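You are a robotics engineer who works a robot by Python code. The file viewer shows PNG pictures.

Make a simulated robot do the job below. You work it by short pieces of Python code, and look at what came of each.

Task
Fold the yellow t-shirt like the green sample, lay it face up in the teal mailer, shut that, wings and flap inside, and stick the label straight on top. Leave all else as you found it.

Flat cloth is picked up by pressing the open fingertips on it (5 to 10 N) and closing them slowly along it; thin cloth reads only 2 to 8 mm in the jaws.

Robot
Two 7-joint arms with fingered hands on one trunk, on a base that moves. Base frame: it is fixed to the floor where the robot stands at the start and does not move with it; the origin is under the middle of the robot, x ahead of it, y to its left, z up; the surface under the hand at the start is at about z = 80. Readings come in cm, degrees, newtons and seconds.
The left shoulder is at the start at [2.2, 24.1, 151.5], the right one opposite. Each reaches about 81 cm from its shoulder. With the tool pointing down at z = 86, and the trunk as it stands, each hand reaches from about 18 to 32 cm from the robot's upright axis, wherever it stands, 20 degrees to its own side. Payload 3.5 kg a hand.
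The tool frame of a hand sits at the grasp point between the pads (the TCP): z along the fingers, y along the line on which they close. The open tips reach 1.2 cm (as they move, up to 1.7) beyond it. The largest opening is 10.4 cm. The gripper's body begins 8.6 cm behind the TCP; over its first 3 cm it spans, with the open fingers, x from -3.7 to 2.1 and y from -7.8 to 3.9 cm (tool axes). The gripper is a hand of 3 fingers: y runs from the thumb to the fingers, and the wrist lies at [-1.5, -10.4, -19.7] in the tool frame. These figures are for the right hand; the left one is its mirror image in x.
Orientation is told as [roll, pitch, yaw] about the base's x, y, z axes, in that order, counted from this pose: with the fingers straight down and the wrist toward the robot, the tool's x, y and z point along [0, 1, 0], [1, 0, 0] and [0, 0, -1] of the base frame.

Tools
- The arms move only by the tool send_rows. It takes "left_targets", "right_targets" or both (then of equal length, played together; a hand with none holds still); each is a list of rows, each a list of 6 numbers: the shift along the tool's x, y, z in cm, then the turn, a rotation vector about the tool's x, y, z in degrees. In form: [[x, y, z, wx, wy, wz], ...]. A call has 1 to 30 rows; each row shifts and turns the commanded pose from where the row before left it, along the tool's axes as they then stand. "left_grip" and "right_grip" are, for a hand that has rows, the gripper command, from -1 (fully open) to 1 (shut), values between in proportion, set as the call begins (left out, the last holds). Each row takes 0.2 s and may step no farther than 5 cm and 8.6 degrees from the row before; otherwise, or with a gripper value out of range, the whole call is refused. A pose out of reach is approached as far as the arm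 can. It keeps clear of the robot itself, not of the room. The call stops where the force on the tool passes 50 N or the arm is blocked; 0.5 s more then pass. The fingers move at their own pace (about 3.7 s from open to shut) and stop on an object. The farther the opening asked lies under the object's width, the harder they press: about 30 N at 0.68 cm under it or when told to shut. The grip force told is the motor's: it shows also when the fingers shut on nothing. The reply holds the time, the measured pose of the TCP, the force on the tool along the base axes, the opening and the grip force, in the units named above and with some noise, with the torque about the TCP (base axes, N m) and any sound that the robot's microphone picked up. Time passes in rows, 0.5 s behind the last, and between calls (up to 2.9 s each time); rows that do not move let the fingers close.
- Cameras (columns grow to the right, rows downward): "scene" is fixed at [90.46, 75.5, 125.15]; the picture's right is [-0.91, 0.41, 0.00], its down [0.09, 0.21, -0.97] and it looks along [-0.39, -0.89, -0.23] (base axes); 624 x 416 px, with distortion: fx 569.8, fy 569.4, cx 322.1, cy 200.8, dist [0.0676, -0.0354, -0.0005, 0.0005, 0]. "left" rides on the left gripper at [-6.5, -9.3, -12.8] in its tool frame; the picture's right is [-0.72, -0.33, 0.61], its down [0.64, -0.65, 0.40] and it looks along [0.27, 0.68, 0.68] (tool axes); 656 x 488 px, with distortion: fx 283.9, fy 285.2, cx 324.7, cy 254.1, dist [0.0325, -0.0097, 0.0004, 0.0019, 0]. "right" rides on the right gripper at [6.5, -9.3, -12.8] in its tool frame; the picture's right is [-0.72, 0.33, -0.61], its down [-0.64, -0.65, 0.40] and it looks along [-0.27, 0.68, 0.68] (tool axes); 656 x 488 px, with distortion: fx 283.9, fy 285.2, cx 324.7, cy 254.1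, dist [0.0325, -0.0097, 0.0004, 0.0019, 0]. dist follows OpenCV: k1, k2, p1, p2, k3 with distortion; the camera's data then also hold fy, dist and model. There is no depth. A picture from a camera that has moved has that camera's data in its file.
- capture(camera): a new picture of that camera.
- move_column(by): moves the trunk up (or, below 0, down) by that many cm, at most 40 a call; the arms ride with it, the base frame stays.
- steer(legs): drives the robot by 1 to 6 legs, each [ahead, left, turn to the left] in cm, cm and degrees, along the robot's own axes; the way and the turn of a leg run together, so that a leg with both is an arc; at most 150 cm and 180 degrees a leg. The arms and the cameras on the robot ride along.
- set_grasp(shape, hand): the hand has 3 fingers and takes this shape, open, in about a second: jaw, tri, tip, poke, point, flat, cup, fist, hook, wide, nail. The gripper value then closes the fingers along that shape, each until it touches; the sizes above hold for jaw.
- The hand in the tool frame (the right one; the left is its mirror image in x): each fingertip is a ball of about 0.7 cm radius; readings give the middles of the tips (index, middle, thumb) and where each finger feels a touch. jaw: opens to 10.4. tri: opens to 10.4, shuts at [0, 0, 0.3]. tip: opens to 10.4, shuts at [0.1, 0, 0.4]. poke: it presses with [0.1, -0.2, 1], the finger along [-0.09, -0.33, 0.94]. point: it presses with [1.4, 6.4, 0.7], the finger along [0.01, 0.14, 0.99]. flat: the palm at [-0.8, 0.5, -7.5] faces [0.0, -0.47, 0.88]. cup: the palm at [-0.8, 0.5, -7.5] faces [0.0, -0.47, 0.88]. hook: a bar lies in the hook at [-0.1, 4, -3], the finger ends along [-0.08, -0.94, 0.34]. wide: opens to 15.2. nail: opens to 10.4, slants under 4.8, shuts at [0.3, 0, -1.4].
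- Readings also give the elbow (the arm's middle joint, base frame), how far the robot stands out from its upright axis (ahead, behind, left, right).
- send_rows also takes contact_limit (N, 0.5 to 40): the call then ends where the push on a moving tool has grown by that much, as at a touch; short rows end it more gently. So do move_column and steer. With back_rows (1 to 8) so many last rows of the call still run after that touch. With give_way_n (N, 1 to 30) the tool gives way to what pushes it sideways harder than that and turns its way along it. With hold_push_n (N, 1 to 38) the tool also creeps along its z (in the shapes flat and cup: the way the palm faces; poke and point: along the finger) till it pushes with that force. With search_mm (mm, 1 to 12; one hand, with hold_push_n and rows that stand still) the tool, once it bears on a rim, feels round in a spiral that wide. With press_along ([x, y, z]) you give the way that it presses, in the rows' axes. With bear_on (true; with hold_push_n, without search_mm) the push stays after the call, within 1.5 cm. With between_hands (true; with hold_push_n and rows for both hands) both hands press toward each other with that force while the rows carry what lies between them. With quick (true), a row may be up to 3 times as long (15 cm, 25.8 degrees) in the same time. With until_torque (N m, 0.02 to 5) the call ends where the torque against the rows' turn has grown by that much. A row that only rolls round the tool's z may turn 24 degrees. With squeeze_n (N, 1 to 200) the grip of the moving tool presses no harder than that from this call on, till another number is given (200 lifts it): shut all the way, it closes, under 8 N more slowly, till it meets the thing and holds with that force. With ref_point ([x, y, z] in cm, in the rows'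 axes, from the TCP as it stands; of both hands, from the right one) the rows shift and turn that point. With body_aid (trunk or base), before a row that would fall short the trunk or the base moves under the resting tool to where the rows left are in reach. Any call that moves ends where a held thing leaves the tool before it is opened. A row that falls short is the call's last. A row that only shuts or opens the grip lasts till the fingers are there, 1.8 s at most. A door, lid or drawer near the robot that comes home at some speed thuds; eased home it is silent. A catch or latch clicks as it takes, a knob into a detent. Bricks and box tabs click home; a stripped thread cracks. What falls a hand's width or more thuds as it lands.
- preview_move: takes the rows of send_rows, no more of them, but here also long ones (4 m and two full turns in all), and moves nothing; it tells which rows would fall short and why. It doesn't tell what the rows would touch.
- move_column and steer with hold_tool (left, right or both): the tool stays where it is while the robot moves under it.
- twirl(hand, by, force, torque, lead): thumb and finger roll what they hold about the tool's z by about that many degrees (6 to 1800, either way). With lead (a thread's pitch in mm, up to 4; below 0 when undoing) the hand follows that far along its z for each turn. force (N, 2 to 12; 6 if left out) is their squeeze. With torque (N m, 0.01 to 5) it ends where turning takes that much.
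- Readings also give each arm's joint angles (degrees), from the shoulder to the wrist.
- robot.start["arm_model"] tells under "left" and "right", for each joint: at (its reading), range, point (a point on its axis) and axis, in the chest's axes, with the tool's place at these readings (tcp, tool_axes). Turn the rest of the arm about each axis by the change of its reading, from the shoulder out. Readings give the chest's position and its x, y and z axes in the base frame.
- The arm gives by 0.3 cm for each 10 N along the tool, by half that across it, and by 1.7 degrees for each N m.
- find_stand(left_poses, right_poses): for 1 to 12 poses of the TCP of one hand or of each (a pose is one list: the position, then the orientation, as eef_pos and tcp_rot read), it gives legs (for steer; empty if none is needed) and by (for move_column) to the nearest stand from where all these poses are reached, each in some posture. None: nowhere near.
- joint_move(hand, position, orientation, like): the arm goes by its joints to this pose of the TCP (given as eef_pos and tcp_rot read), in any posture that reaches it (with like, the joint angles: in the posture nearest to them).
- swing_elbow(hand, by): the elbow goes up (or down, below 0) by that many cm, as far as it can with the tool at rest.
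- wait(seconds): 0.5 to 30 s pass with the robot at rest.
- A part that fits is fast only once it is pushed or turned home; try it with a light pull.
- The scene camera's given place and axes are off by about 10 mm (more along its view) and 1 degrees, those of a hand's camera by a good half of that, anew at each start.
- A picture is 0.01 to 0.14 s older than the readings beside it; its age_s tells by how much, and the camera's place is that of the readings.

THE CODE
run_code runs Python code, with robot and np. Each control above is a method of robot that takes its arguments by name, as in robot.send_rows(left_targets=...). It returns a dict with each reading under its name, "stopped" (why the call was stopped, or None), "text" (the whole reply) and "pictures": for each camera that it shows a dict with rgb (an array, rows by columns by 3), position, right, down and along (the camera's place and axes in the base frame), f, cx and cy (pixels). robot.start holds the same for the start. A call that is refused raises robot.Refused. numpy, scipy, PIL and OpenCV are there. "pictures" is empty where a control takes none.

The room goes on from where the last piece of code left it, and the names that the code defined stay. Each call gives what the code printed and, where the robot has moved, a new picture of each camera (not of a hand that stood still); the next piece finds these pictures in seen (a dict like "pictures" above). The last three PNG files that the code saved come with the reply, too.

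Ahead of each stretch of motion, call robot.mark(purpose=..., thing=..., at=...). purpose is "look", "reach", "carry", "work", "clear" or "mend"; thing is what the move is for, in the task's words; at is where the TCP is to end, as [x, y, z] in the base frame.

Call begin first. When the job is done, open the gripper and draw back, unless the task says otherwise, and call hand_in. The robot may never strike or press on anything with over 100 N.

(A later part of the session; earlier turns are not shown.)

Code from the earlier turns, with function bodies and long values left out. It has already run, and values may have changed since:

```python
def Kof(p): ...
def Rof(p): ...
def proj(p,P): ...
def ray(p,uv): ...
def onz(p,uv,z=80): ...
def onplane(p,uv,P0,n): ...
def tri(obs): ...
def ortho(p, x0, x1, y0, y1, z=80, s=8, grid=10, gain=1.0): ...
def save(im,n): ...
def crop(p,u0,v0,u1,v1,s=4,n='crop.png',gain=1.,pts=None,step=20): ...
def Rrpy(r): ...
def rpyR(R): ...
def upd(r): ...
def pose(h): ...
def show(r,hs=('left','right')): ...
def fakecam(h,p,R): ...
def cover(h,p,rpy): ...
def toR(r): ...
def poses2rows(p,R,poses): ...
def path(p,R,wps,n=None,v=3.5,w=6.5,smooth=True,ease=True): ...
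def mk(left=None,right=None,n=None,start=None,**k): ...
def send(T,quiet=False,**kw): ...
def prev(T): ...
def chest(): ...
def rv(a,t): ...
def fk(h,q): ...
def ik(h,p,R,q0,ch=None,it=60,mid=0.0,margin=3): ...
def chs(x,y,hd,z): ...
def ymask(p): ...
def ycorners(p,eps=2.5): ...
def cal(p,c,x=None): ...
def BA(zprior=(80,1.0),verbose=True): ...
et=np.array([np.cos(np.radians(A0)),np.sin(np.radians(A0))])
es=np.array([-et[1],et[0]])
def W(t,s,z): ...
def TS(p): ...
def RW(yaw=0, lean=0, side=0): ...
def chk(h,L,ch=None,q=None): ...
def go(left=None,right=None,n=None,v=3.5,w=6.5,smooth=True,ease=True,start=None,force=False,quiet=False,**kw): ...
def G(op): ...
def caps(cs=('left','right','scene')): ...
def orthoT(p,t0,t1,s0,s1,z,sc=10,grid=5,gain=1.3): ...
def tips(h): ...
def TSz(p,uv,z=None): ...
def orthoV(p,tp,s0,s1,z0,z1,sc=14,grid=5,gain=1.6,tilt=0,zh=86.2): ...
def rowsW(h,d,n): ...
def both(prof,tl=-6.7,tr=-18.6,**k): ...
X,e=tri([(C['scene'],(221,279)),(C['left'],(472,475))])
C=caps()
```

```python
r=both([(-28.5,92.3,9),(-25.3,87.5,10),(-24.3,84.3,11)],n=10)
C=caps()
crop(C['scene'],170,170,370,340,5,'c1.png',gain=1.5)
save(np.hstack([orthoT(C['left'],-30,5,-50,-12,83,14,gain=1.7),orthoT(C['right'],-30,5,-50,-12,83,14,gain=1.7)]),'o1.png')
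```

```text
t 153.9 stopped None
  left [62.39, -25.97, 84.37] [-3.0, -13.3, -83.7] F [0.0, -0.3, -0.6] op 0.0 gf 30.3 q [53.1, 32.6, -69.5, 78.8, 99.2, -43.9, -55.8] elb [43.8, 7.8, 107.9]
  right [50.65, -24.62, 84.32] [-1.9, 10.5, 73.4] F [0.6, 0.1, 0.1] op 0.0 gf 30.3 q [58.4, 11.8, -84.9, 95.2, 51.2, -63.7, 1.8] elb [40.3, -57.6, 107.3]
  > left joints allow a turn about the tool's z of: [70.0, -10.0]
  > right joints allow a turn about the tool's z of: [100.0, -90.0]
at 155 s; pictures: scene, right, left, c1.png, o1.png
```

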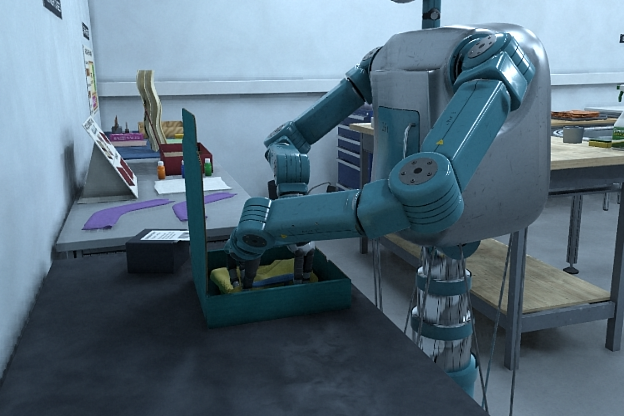

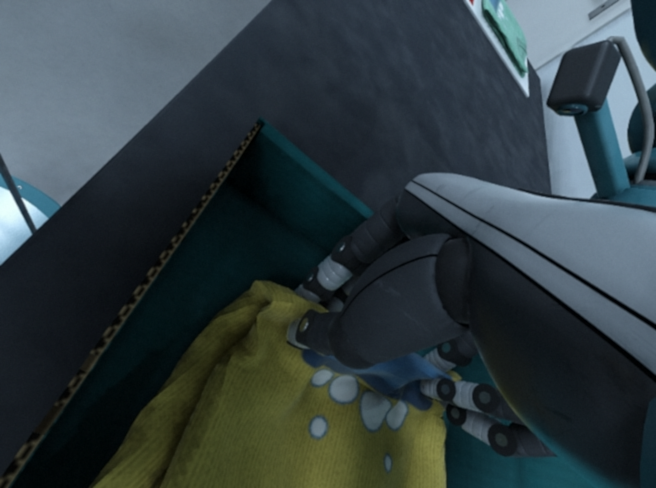

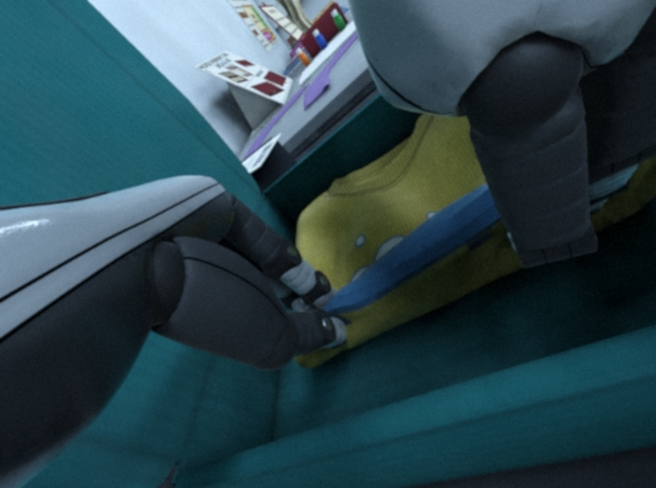

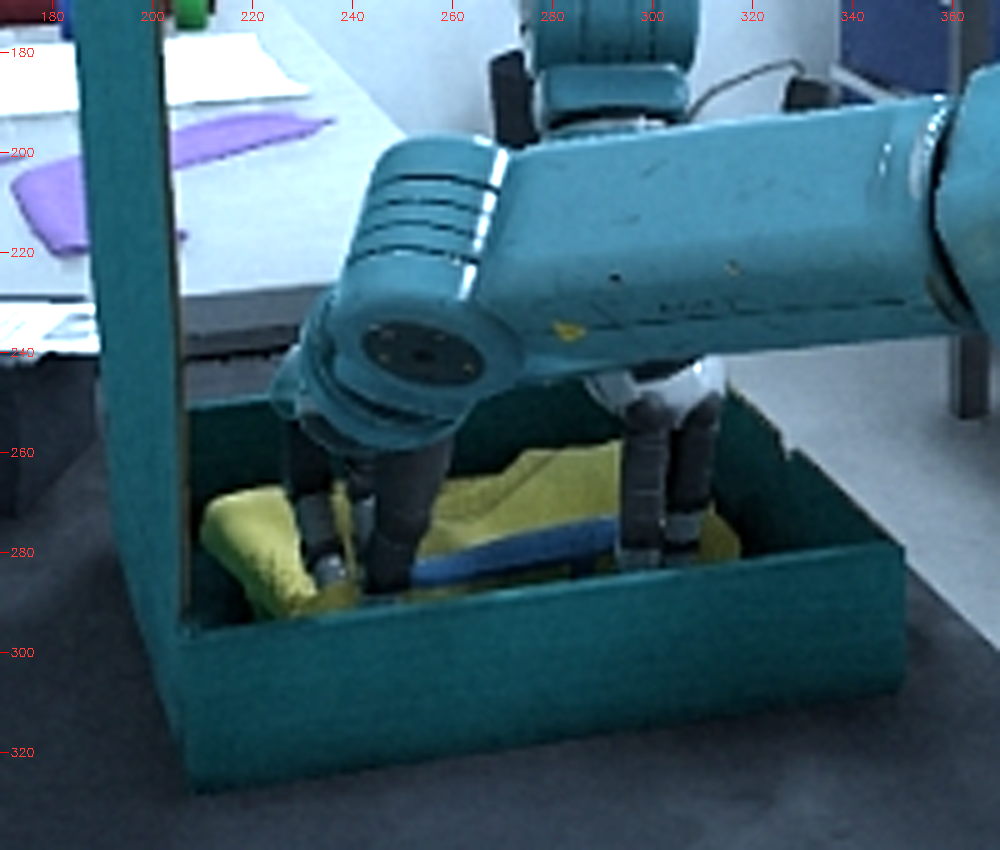

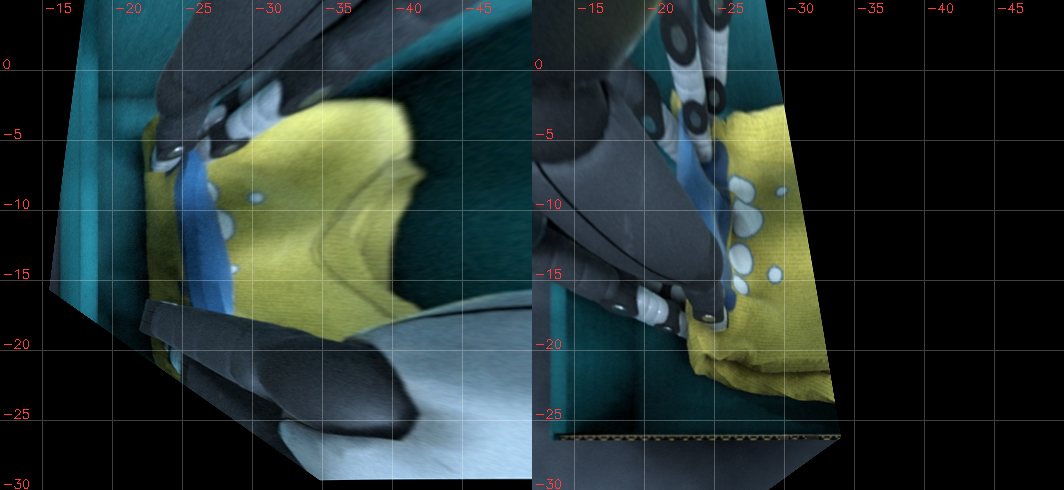

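```python
robot.mark(purpose='clear',thing='folded yellow t-shirt',at=list(W(-8,-21,93)))
r=both([(-23.8,83.9,11),(-23.5,84.0,9)],n=6,left_grip=G(3.4),right_grip=G(3.4),quiet=True)
r=go(left=[(W(-6.8,-23.2,88),RW(-78,0,8)),(W(-8.5,-19,94),RW(-72,0,5))],right=[(W(-18.6,-23.2,88),RW(80,0,5)),(W(-18,-29,94),RW(72,0,0))],v=2.2)
C=caps();C9=C
crop(C['scene'],170,170,370,340,5,'c1.png',gain=1.5)
save(np.hstack([orthoT(C['left'],-30,5,-50,-12,83,14,gain=1.7),orthoT(C['right'],-30,5,-50,-12,83,14,gain=1.7)]),'o1.png')
```

```text
t 158.0 stopped None
  left [61.21, -20.43, 93.97] [-1.5, -4.7, -78.5] F [0.5, 0.8, -1.3] op 3.39 gf 0.1 q [65.2, 46.9, -73.3, 101.6, 88.0, -50.2, -26.8] elb [43.9, 14.0, 114.6]
  right [50.67, -29.4, 94.02] [-0.2, -0.5, 65.6] F [-0.2, 1.2, -0.1] op 3.39 gf 0.1 q [60.3, 28.0, -75.0, 117.1, 54.1, -64.0, 11.3] elb [38.5, -65.8, 109.8]
  > left joints allow a turn about the tool's z of: [150.0, -170.0]
  > right joints allow a turn about the tool's z of: [80.0, -190.0]
at 158 s; pictures: scene, right, left, c1.png, o1.png
```

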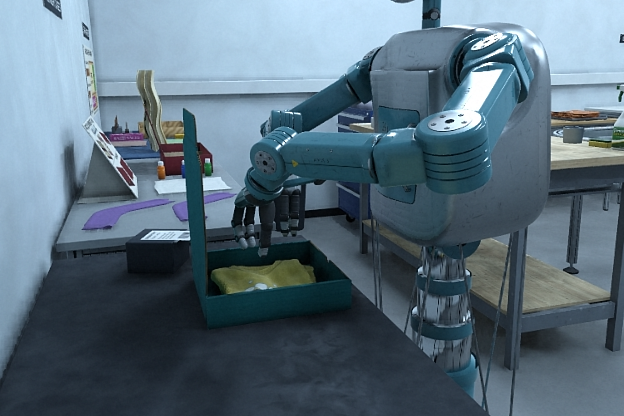

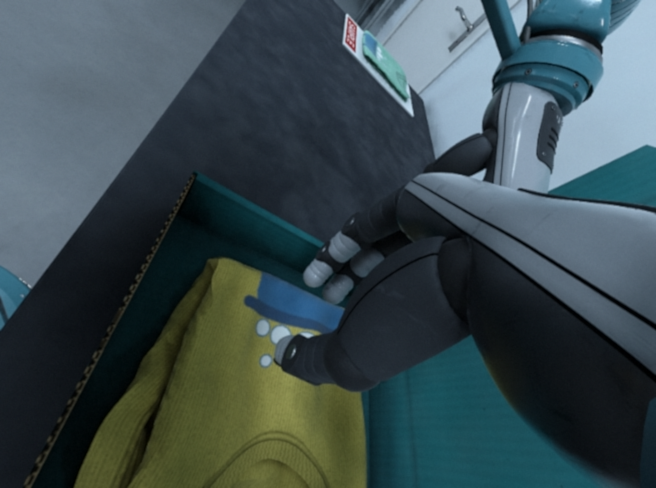

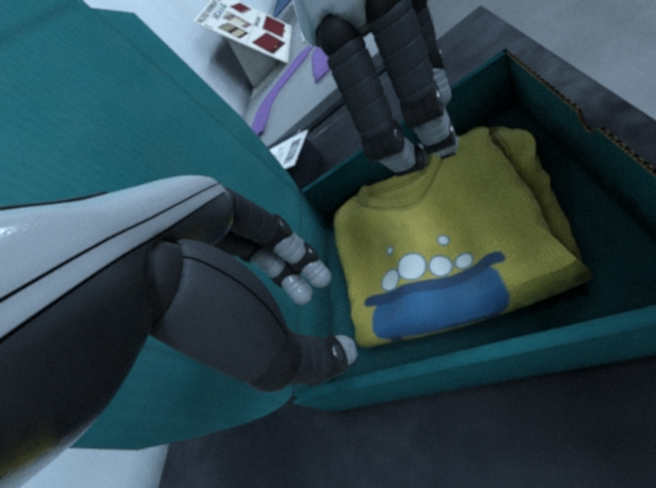

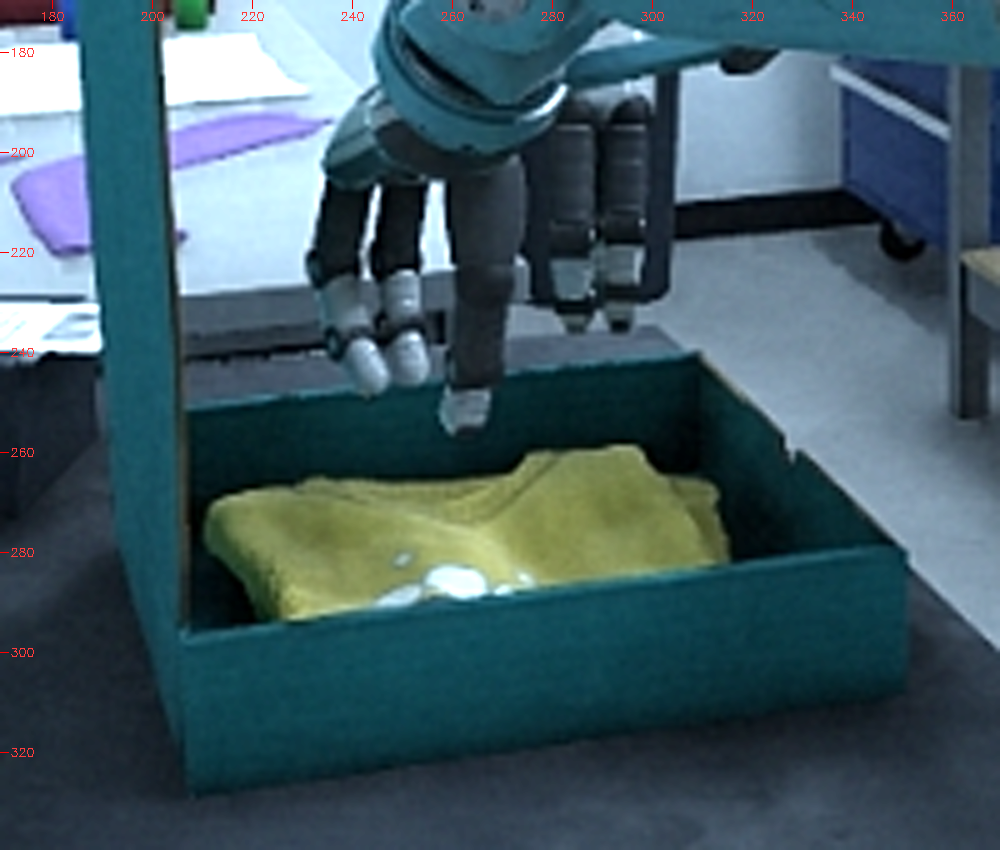

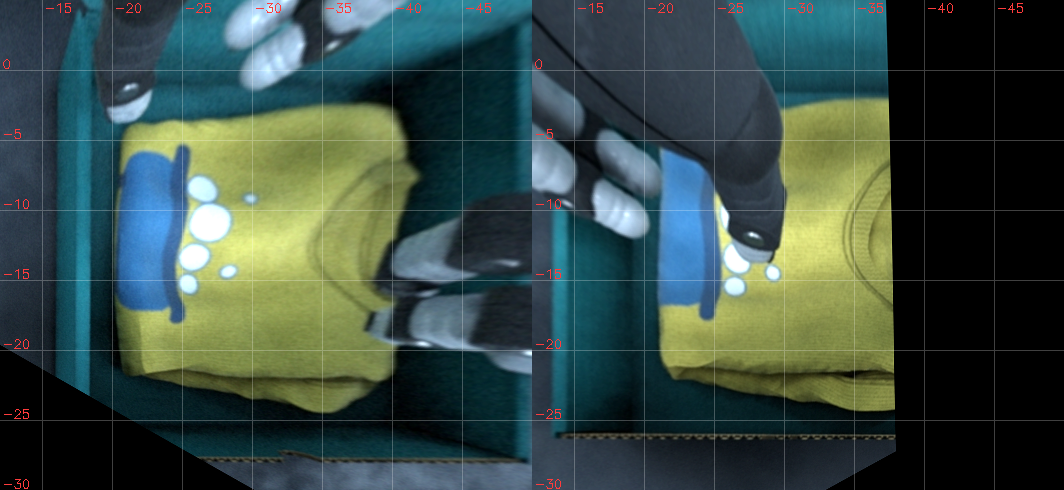

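```python
crop(C['left'],320,100,640,380,4,'c1.png',gain=1.6)
crop(C['right'],40,230,400,488,3,'c2.png',gain=1.8)
for n,obs in [('far shoulder',[('scene',(211,271)),('left',(337,208))]),('far tip',[('scene',(231,265)),('left',(358,186))]),('near shoulder',[('scene',(296,259)),('left',(484,127))]),('bulge corner',[('scene',(312,266)),('left',(527,133))]),
 ('fold near',[('left',(586,277)),('right',(212,260))]),('tub rim near',[('left',(500,256)),('right',(247,300))]),('bubble',[('left',(443,241)),('right',(266,361))]),('neck front',[('left',(398,208)),('right',(272,436))])]:
    X,e=tri([(C[c],uv) for c,uv in obs]);print(n,TS(X).round(1),e)
```

```text
far shoulder [ -2.8 -41.5  82.4] [0.09, 0.09]
far tip [ -7.2 -41.8  83.3] [0.1, 0.1]
near shoulder [-21.7 -38.4  83.9] [0.26, 0.26]
bulge corner [-24.3 -35.6  82.9] [0.03, 0.03]
fold near [-21.6 -21.5  82. ] [0.08, 0.08]
tub rim near [-17.7 -24.6  83.2] [0.11, 0.11]
bubble [-14.1 -29.   82. ] [0.14, 0.14]
neck front [-11.8 -34.7  82.7] [0.61, 0.61]
at 158 s; pictures: c1.png, c2.png
```

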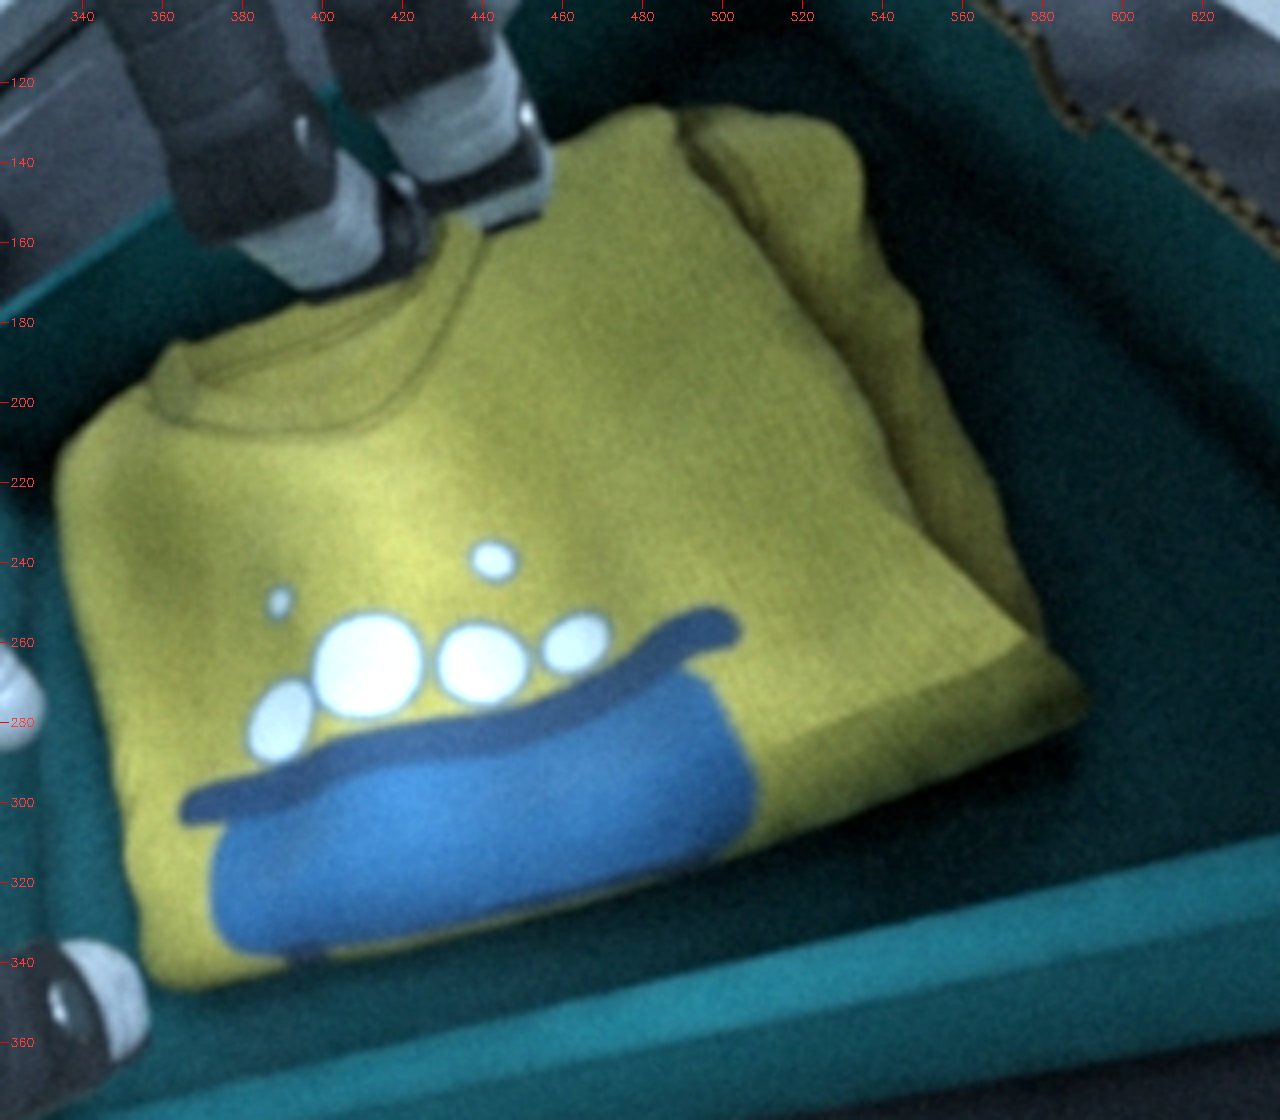

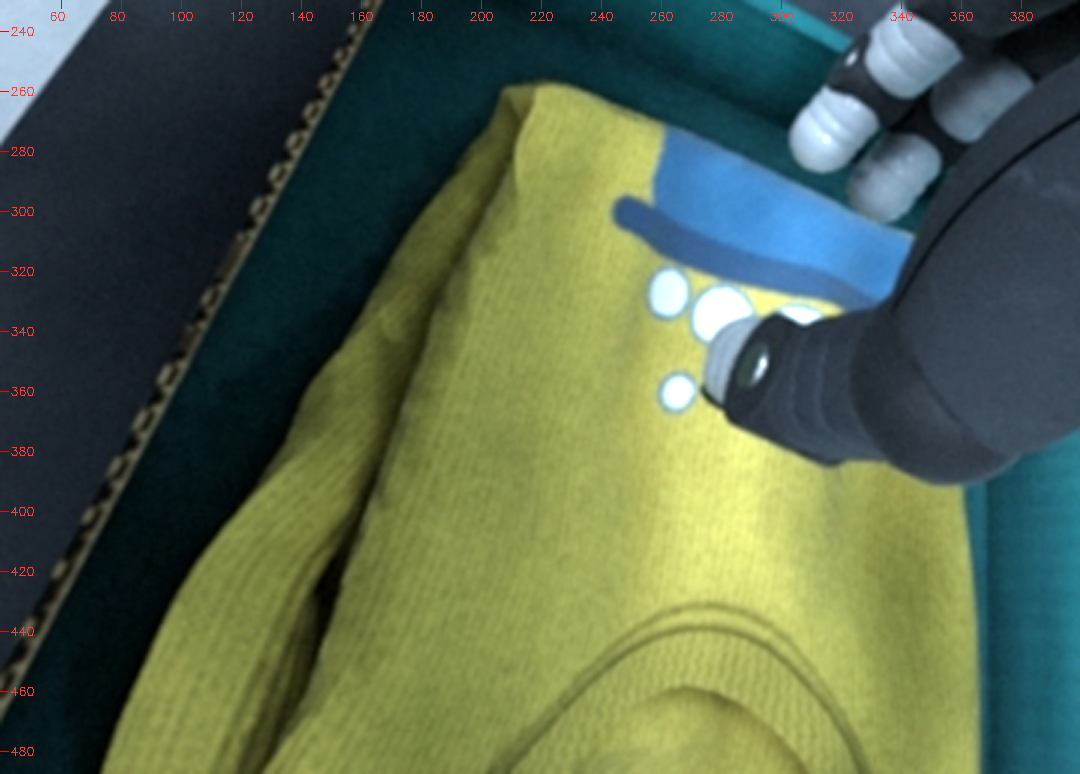

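```python
robot.mark(purpose='mend',thing='folded yellow t-shirt: tuck in the bulging lower flap',at=list(W(-20.8,-33.2,82.2)))
r=go(left=[(W(-8.8,-25,89),RW(-76,0,3)),(W(-9,-27,86),RW(-78,0,0))],right=[(W(-22.5,-32.5,90),RW(79,14)),(W(-24.0,-33.2,86.8),RW(82,20))],v=2.5,quiet=True)
r=go(left=[(W(-9,-27,82.8),RW(-78,0,0))],right=[(W(-24.15,-33.2,85.3),RW(82,20)),(W(-24.6,-33.2,84.2),RW(82,20)),(W(-24.6,-33.2,82.25),RW(82,20))],n=6,contact_limit=6)
if not r['stopped']:
    r=go(right=[(W(-20.8,-33.2,82.25),RW(82,20))],n=6)
C=caps()
save(np.hstack([orthoT(C['left'],-30,5,-50,-12,83,14,gain=1.7),orthoT(C['right'],-30,5,-50,-12,83,14,gain=1.7)]),'o1.png')
```

```text
t 162.3 stopped None
  left [59.86, -28.41, 82.85] [-0.1, -0.2, -83.9] F [-0.4, 0.4, 0.7] op 3.39 gf 0.0 q [60.2, 28.2, -81.8, 84.9, 77.3, -44.6, -28.8] elb [46.1, 5.3, 109.4]
  right [43.81, -32.84, 82.18] [19.8, 2.8, 76.2] F [-0.7, -0.3, 0.8] op 3.39 gf 0.1 q [49.8, 31.6, -79.5, 100.4, 79.2, -55.1, -18.7] elb [34.4, -67.1, 106.1]
  > left joints allow a turn about the tool's z of: [80.0, -90.0]
  > right joints allow a turn about the tool's z of: [170.0, -90.0]
t 163.7 stopped None
  right [47.47, -33.33, 82.28] [19.8, 2.9, 76.2] F [-0.9, -0.5, 0.3] op 3.39 gf 0.0 q [51.9, 28.6, -77.4, 92.2, 84.4, -57.5, -25.1] elb [35.8, -65.8, 106.5]
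  > right joints allow a turn about the tool's z of: [170.0, -90.0]
at 164 s; pictures: scene, right, left, o1.png
```

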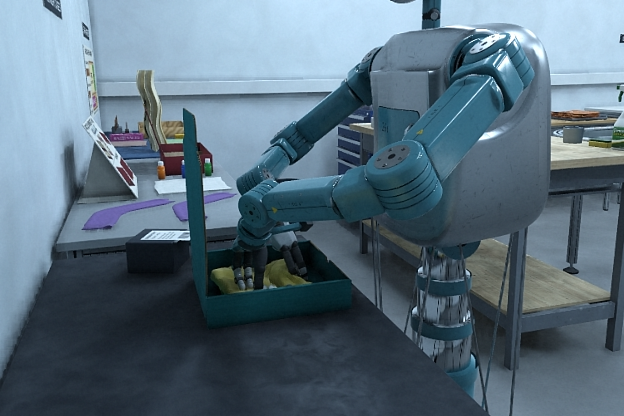

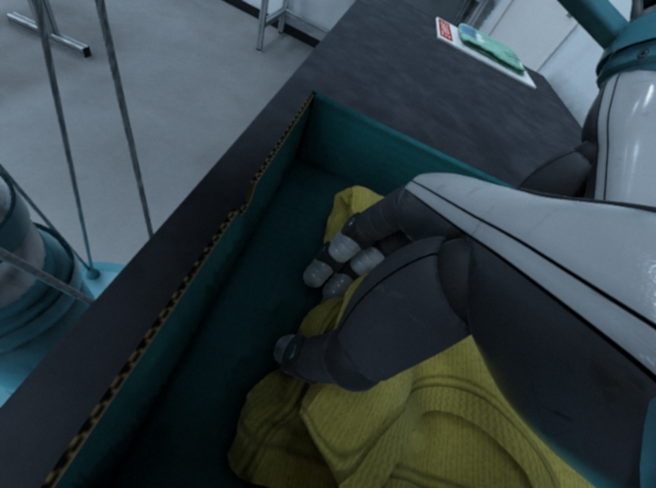

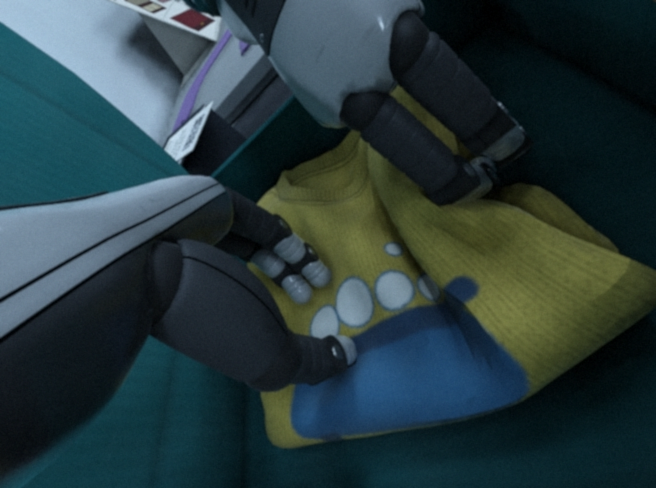

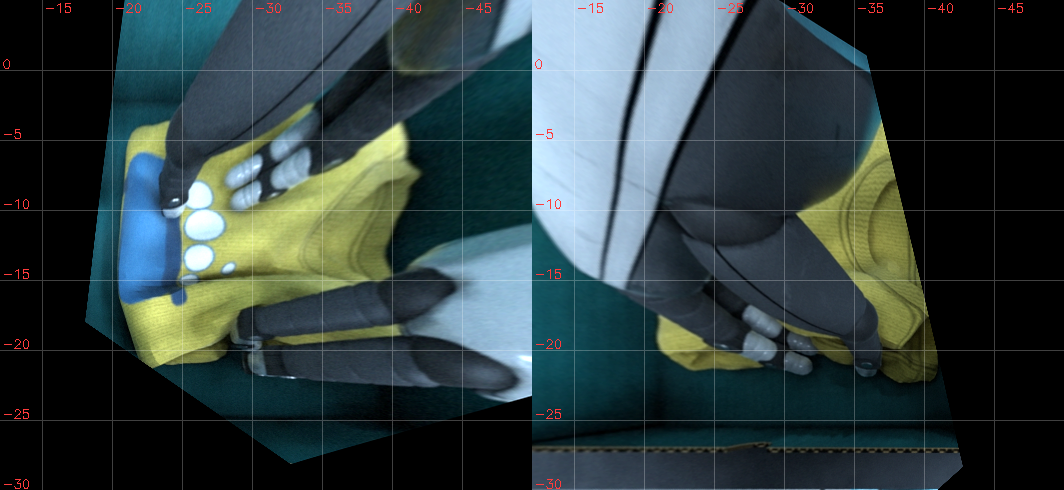

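```python
M3=np.array([[et[0],es[0],0],[et[1],es[1],0],[0,0,1.]])
def Ryz(y,z):
    z=np.array(z,float);z/=np.linalg.norm(z);y=np.array(y,float);y-=z*(y@z);y/=np.linalg.norm(y)
    return M3@np.array([np.cross(y,z),y,z]).T
def Rwing(h,psi,al=30):
    sg=1 if h=='right' else -1;p=np.radians(psi);a=np.radians(al)
    return Ryz((np.cos(p),-sg*np.sin(p),0),(np.sin(p)*np.cos(a),sg*np.cos(p)*np.cos(a),-np.sin(a)))
robot.mark(purpose='clear',thing='folded yellow t-shirt',at=list(W(-19,-35,97)))
r=go(left=[(W(-9,-26.8,86),RW(-76,0,0)),(W(-10,-21,92),RW(-66,0,4)),(W(-9,-16,97),RW(-52,0,12))],
     right=[(W(-22.8,-33.2,83.4),RW(82,20)),(W(-23,-33.3,87.5),RW(78,14)),(W(-19,-35,97),RW(55,5))],v=2.5)
C=caps();C10=C
save(np.hstack([orthoT(C['left'],-30,5,-50,-12,83,14,gain=1.7),orthoT(C['right'],-30,5,-50,-12,83,14,gain=1.7)]),'o1.png')
crop(C['scene'],170,170,370,340,5,'c1.png',gain=1.5)
```

```text
t 166.2 stopped None
  left [61.1, -17.43, 97.06] [-7.0, -9.6, -58.1] F [-0.3, -0.7, -2.1] op 3.39 gf 0.0 q [62.6, 57.8, -70.2, 112.7, 79.2, -42.1, -1.4] elb [40.4, 18.4, 116.0]
  right [49.09, -35.26, 97.04] [4.2, 2.5, 49.0] F [-0.1, -0.1, -0.5] op 3.43 gf 0.1 q [61.0, 38.2, -70.6, 128.5, 54.1, -71.2, 29.8] elb [36.2, -70.4, 111.6]
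  > left joints allow a turn about the tool's z of: [170.0, -160.0]
  > right joints allow a turn about the tool's z of: [120.0, -210.0]
at 166 s; pictures: scene, right, left, o1.png, c1.png
```

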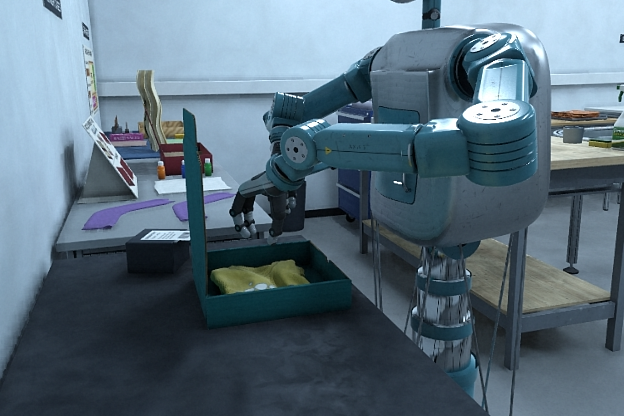

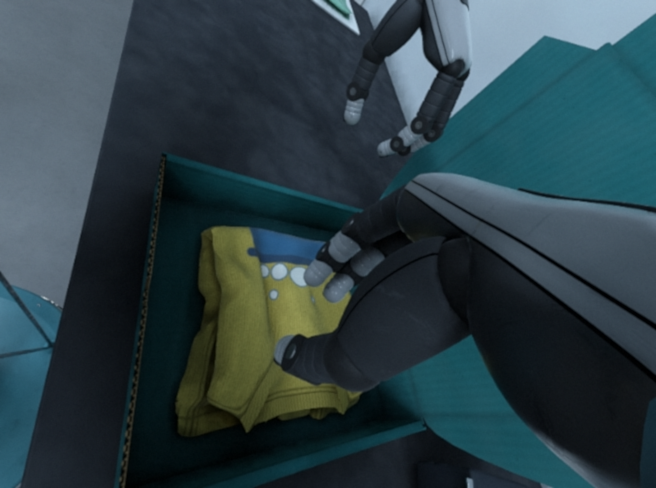

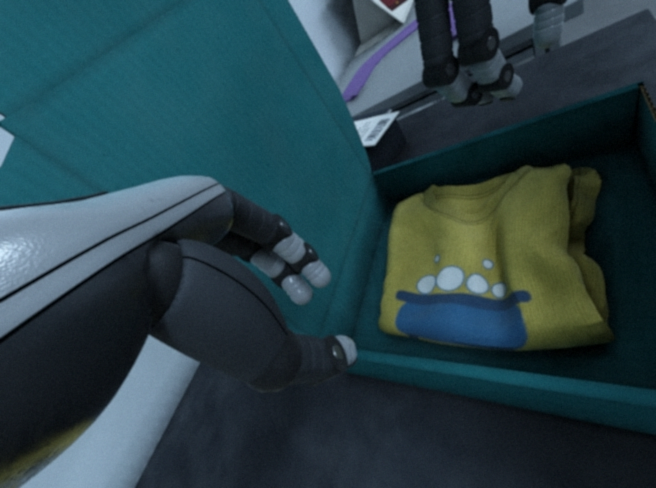

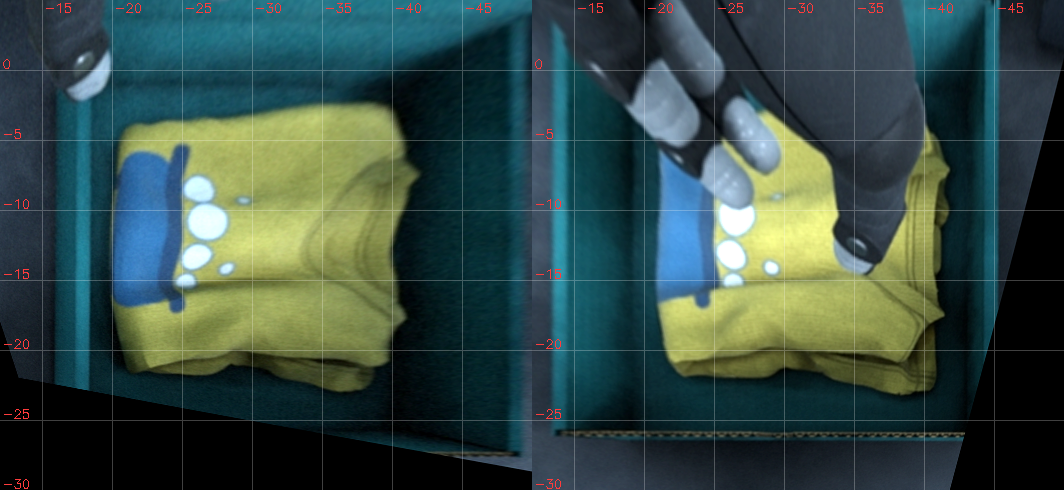

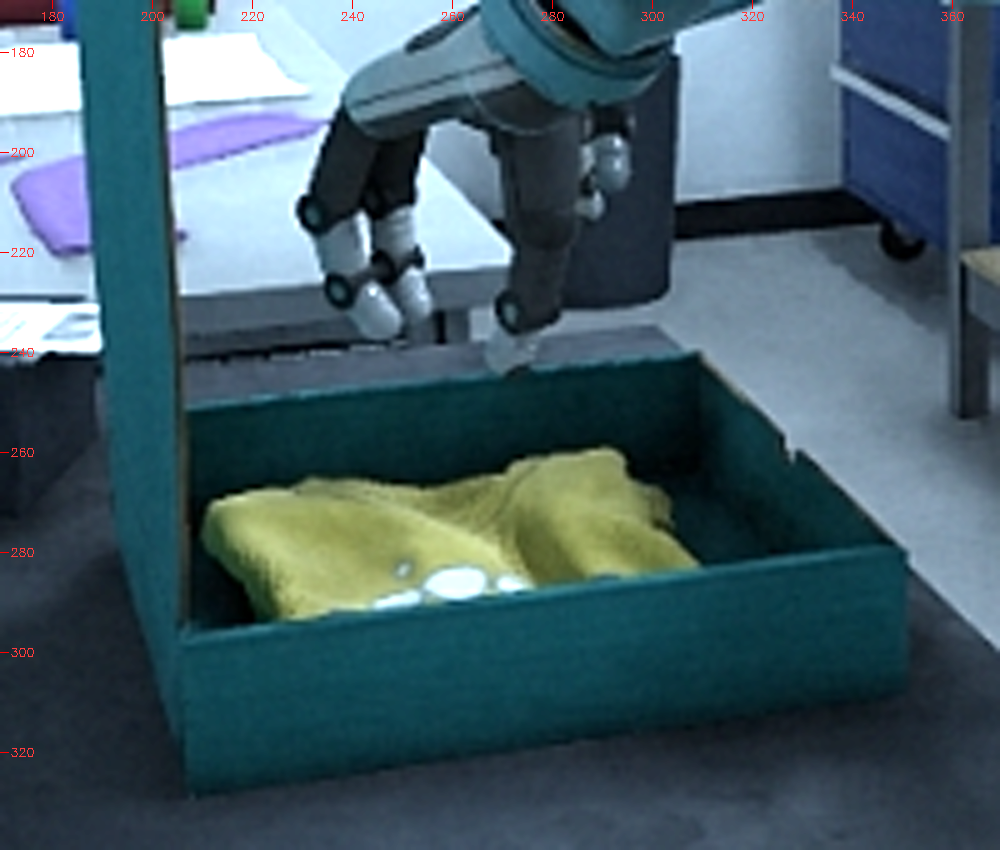

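```python
robot.mark(purpose='mend',thing='folded yellow t-shirt: tuck in the hem corner',at=list(W(-19.7,-38.3,81.9)))
r=go(left=[(W(-8.5,-26,90),RW(-70,0,4)),(W(-8.5,-30.5,86),RW(-76,0,0))],right=[(W(-22.5,-37.8,90.5),RW(76,11)),(W(-24.0,-38.2,86.8),RW(84,14,6))],v=2.8,quiet=True,right_grip=G(2.4))
r=go(left=[(W(-8.5,-30.8,82.5),RW(-76,0,0))],right=[(W(-24.15,-38.2,85.3),RW(84,14,4)),(W(-24.5,-38.2,84.0),RW(84,13,2)),(W(-24.5,-38.2,81.95),RW(84,12,0))],n=6,contact_limit=6)
if not r['stopped']:
    r=go(right=[(W(-22.3,-38.2,81.85),RW(84,0)),(W(-19.6,-38.2,82.0),RW(84,-14))],n=8,contact_limit=8)
C=caps()
save(np.hstack([orthoT(C['left'],-30,5,-50,-12,83,14,gain=1.7),orthoT(C['right'],-30,5,-50,-12,83,14,gain=1.7)]),'o1.png')
```

```text
t 170.7 stopped None
  left [59.95, -32.23, 82.58] [0.1, -0.2, -82.0] F [-0.9, 0.4, 2.0] op 3.39 gf 0.0 q [60.7, 22.0, -82.7, 81.0, 72.8, -43.9, -22.7] elb [46.8, 2.2, 108.9]
  right [43.27, -37.85, 81.95] [12.0, 1.6, 78.0] F [0.3, 0.2, 0.5] op 2.31 gf 0.1 q [47.8, 41.7, -79.2, 108.7, 75.1, -51.3, -23.9] elb [31.4, -71.3, 107.5]
  > left joints allow a turn about the tool's z of: [60.0, -140.0]
  > right joints allow a turn about the tool's z of: [110.0, -170.0]
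t 173.3 stopped None
  right [48.16, -38.33, 82.06] [-13.8, -1.6, 78.0] F [0.6, -1.9, 0.0] op 2.31 gf 0.1 q [42.6, 44.4, -78.3, 116.2, 42.0, -42.1, -16.2] elb [29.1, -72.2, 106.8]
  > right joints allow a turn about the tool's z of: [110.0, -230.0]
at 174 s; pictures: scene, right, left, o1.png
```

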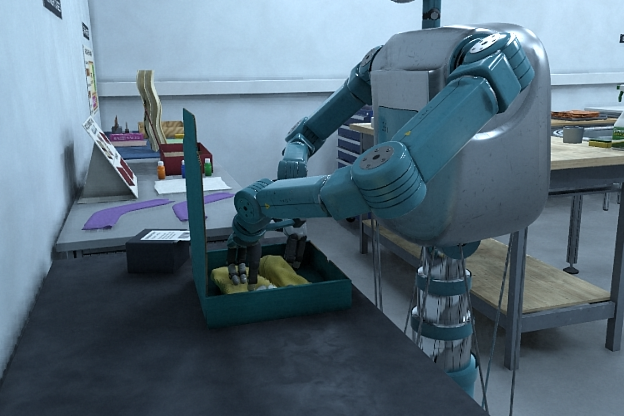

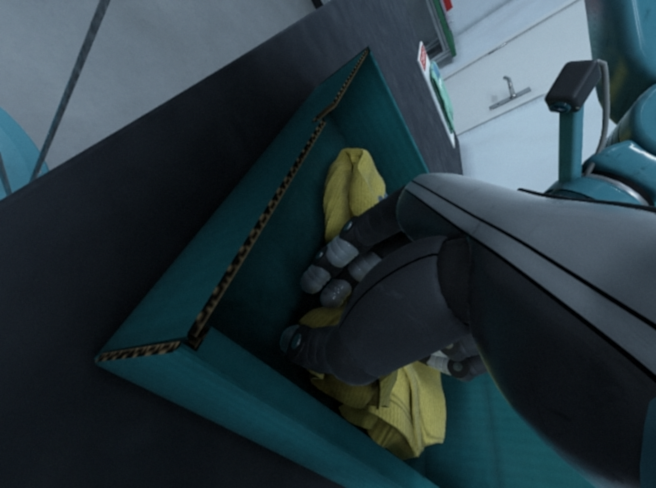

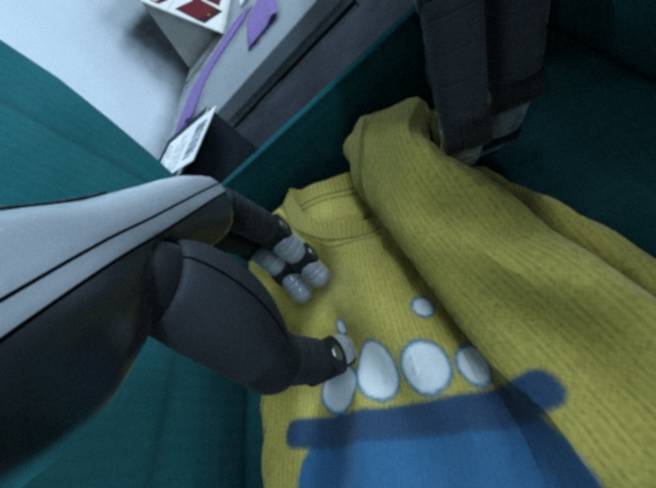

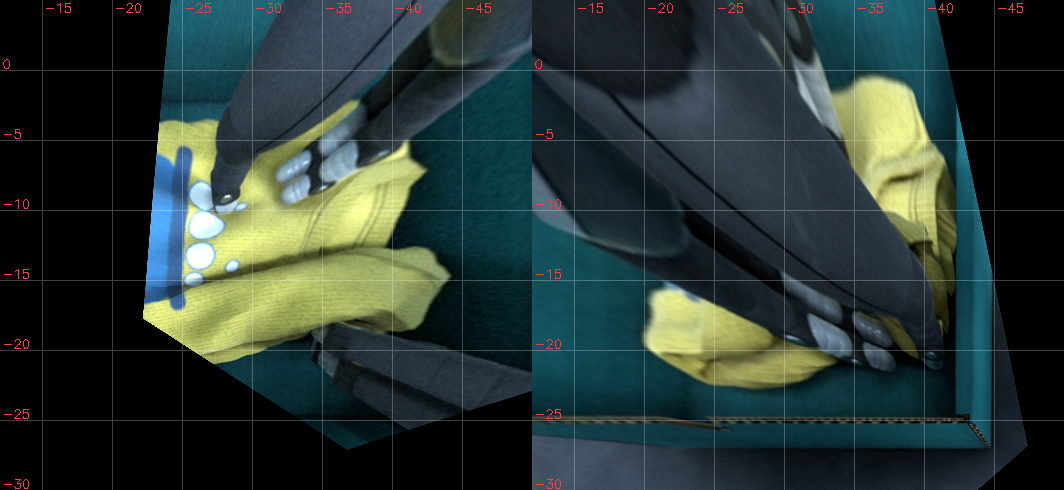

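```python
robot.mark(purpose='clear',thing='folded yellow t-shirt',at=list(W(-20,-37,92)))
r=go(left=[(W(-8.5,-30.5,85.5),RW(-76,0,0)),(W(-9,-24,91),RW(-68,0,4)),(W(-9,-18,95),RW(-58,0,10))],
     right=[(W(-22.3,-38.2,83.3),RW(84,0)),(W(-23.2,-38.2,87),RW(80,8)),(W(-21,-37,93),RW(66,6))],v=2.2)
C=caps();C11=C
save(np.hstack([orthoT(C['left'],-30,5,-50,-12,83,14,gain=1.7),orthoT(C['right'],-30,5,-50,-12,83,14,gain=1.7)]),'o1.png')
crop(C['scene'],170,170,370,340,5,'c1.png',gain=1.5)
```

```text
t 176.2 stopped None
  left [60.93, -19.46, 94.9] [-5.3, -8.2, -64.0] F [0.1, -0.6, -1.5] op 3.29 gf 0.1 q [62.4, 52.7, -71.9, 108.9, 79.4, -43.5, -7.5] elb [41.9, 16.5, 114.7]
  right [46.92, -37.02, 92.99] [5.5, 2.1, 59.9] F [-0.4, -0.7, -1.1] op 2.31 gf 0.2 q [54.7, 43.4, -71.0, 126.7, 59.1, -62.9, 12.2] elb [33.1, -72.3, 110.3]
  > left joints allow a turn about the tool's z of: [170.0, -160.0]
  > right joints allow a turn about the tool's z of: [70.0, -200.0]
at 176 s; pictures: scene, right, left, o1.png, c1.png
```

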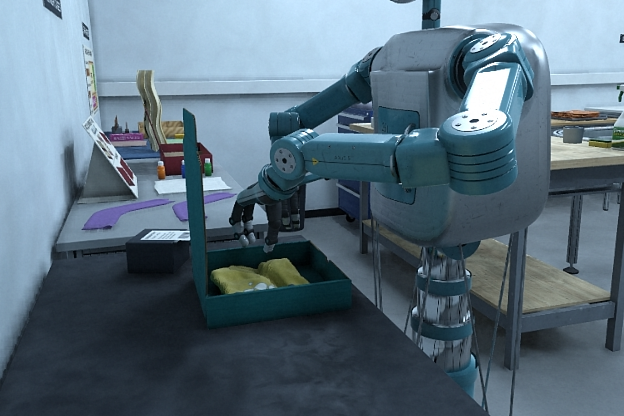

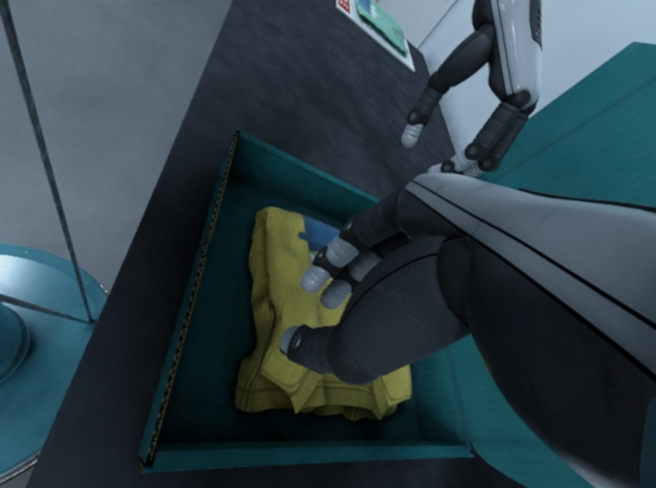

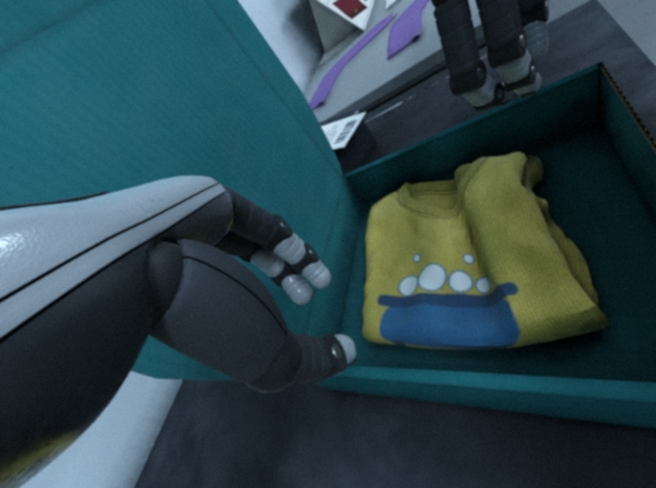

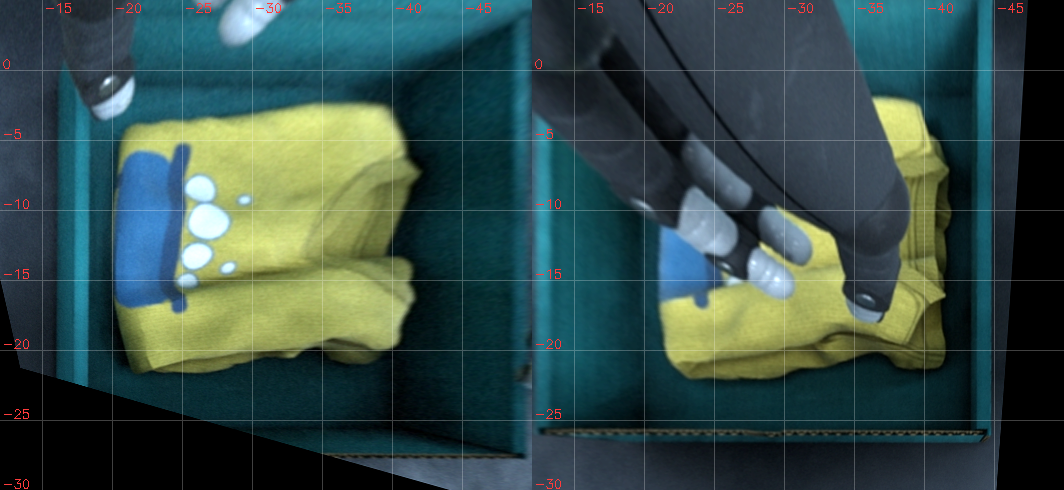

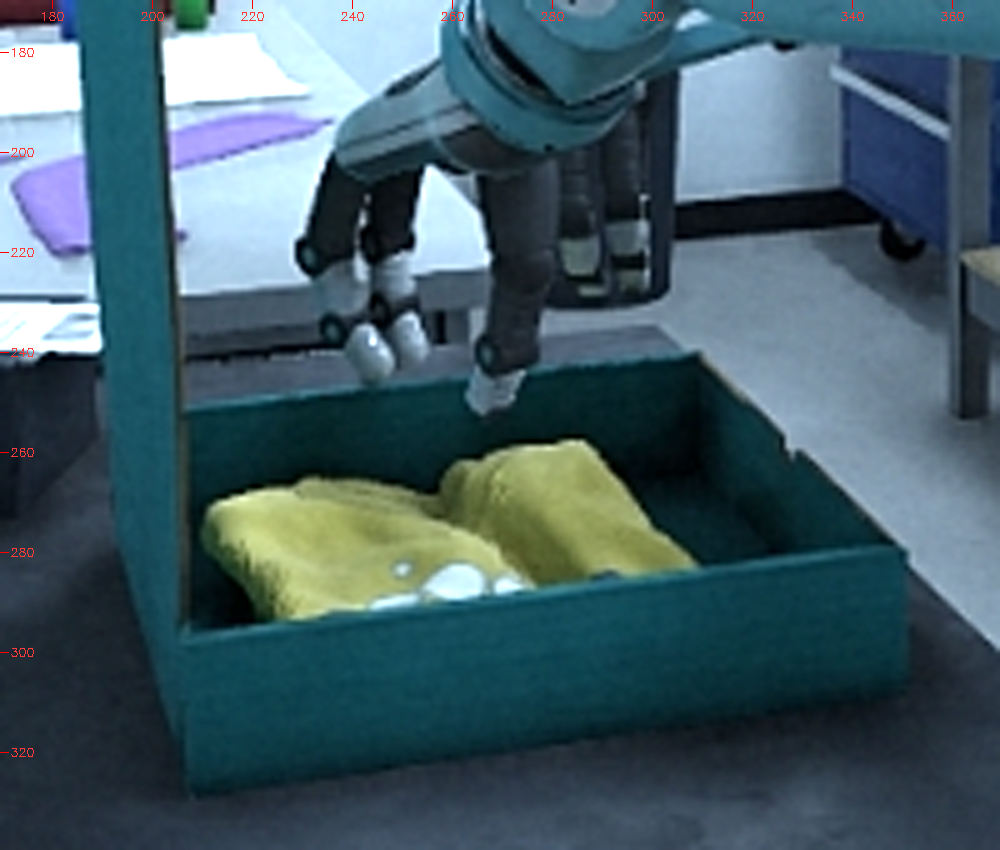

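```python
robot.mark(purpose='mend',thing='folded yellow t-shirt: smooth the near shoulder',at=list(W(-17.6,-37.3,83.7)))
r=go(right=[(W(-15.2,-37.3,87.5),RW(74,4)),(W(-14.4,-37.3,85.0),RW(78,2)),(W(-15.8,-37.3,84.1),RW(78,0)),(W(-17.7,-37.3,83.6),RW(78,0))],n=11,quiet=True)
r=go(right=[(W(-17.9,-37.3,86.5),RW(76,0)),(W(-18,-37,95),RW(55,0))],v=3)
C=caps();C12=C
save(np.hstack([orthoT(C['left'],-30,5,-50,-12,83,14,gain=1.7),orthoT(C['right'],-30,5,-50,-12,83,14,gain=1.7)]),'o1.png')
crop(C['scene'],170,170,370,340,5,'c1.png',gain=1.5)
crop(C['left'],330,120,630,380,4,'c2.png',gain=1.6)
```

```text
t 180.6 stopped None
  right [49.85, -37.37, 95.03] [-0.2, -0.4, 48.8] F [-0.2, 0.1, -0.8] op 2.42 gf 0.1 q [53.0, 41.6, -66.8, 130.1, 46.4, -69.2, 24.5] elb [33.3, -71.6, 109.5]
  > right joints allow a turn about the tool's z of: [60.0, -210.0]
at 181 s; pictures: scene, right, o1.png, c1.png, c2.png
```

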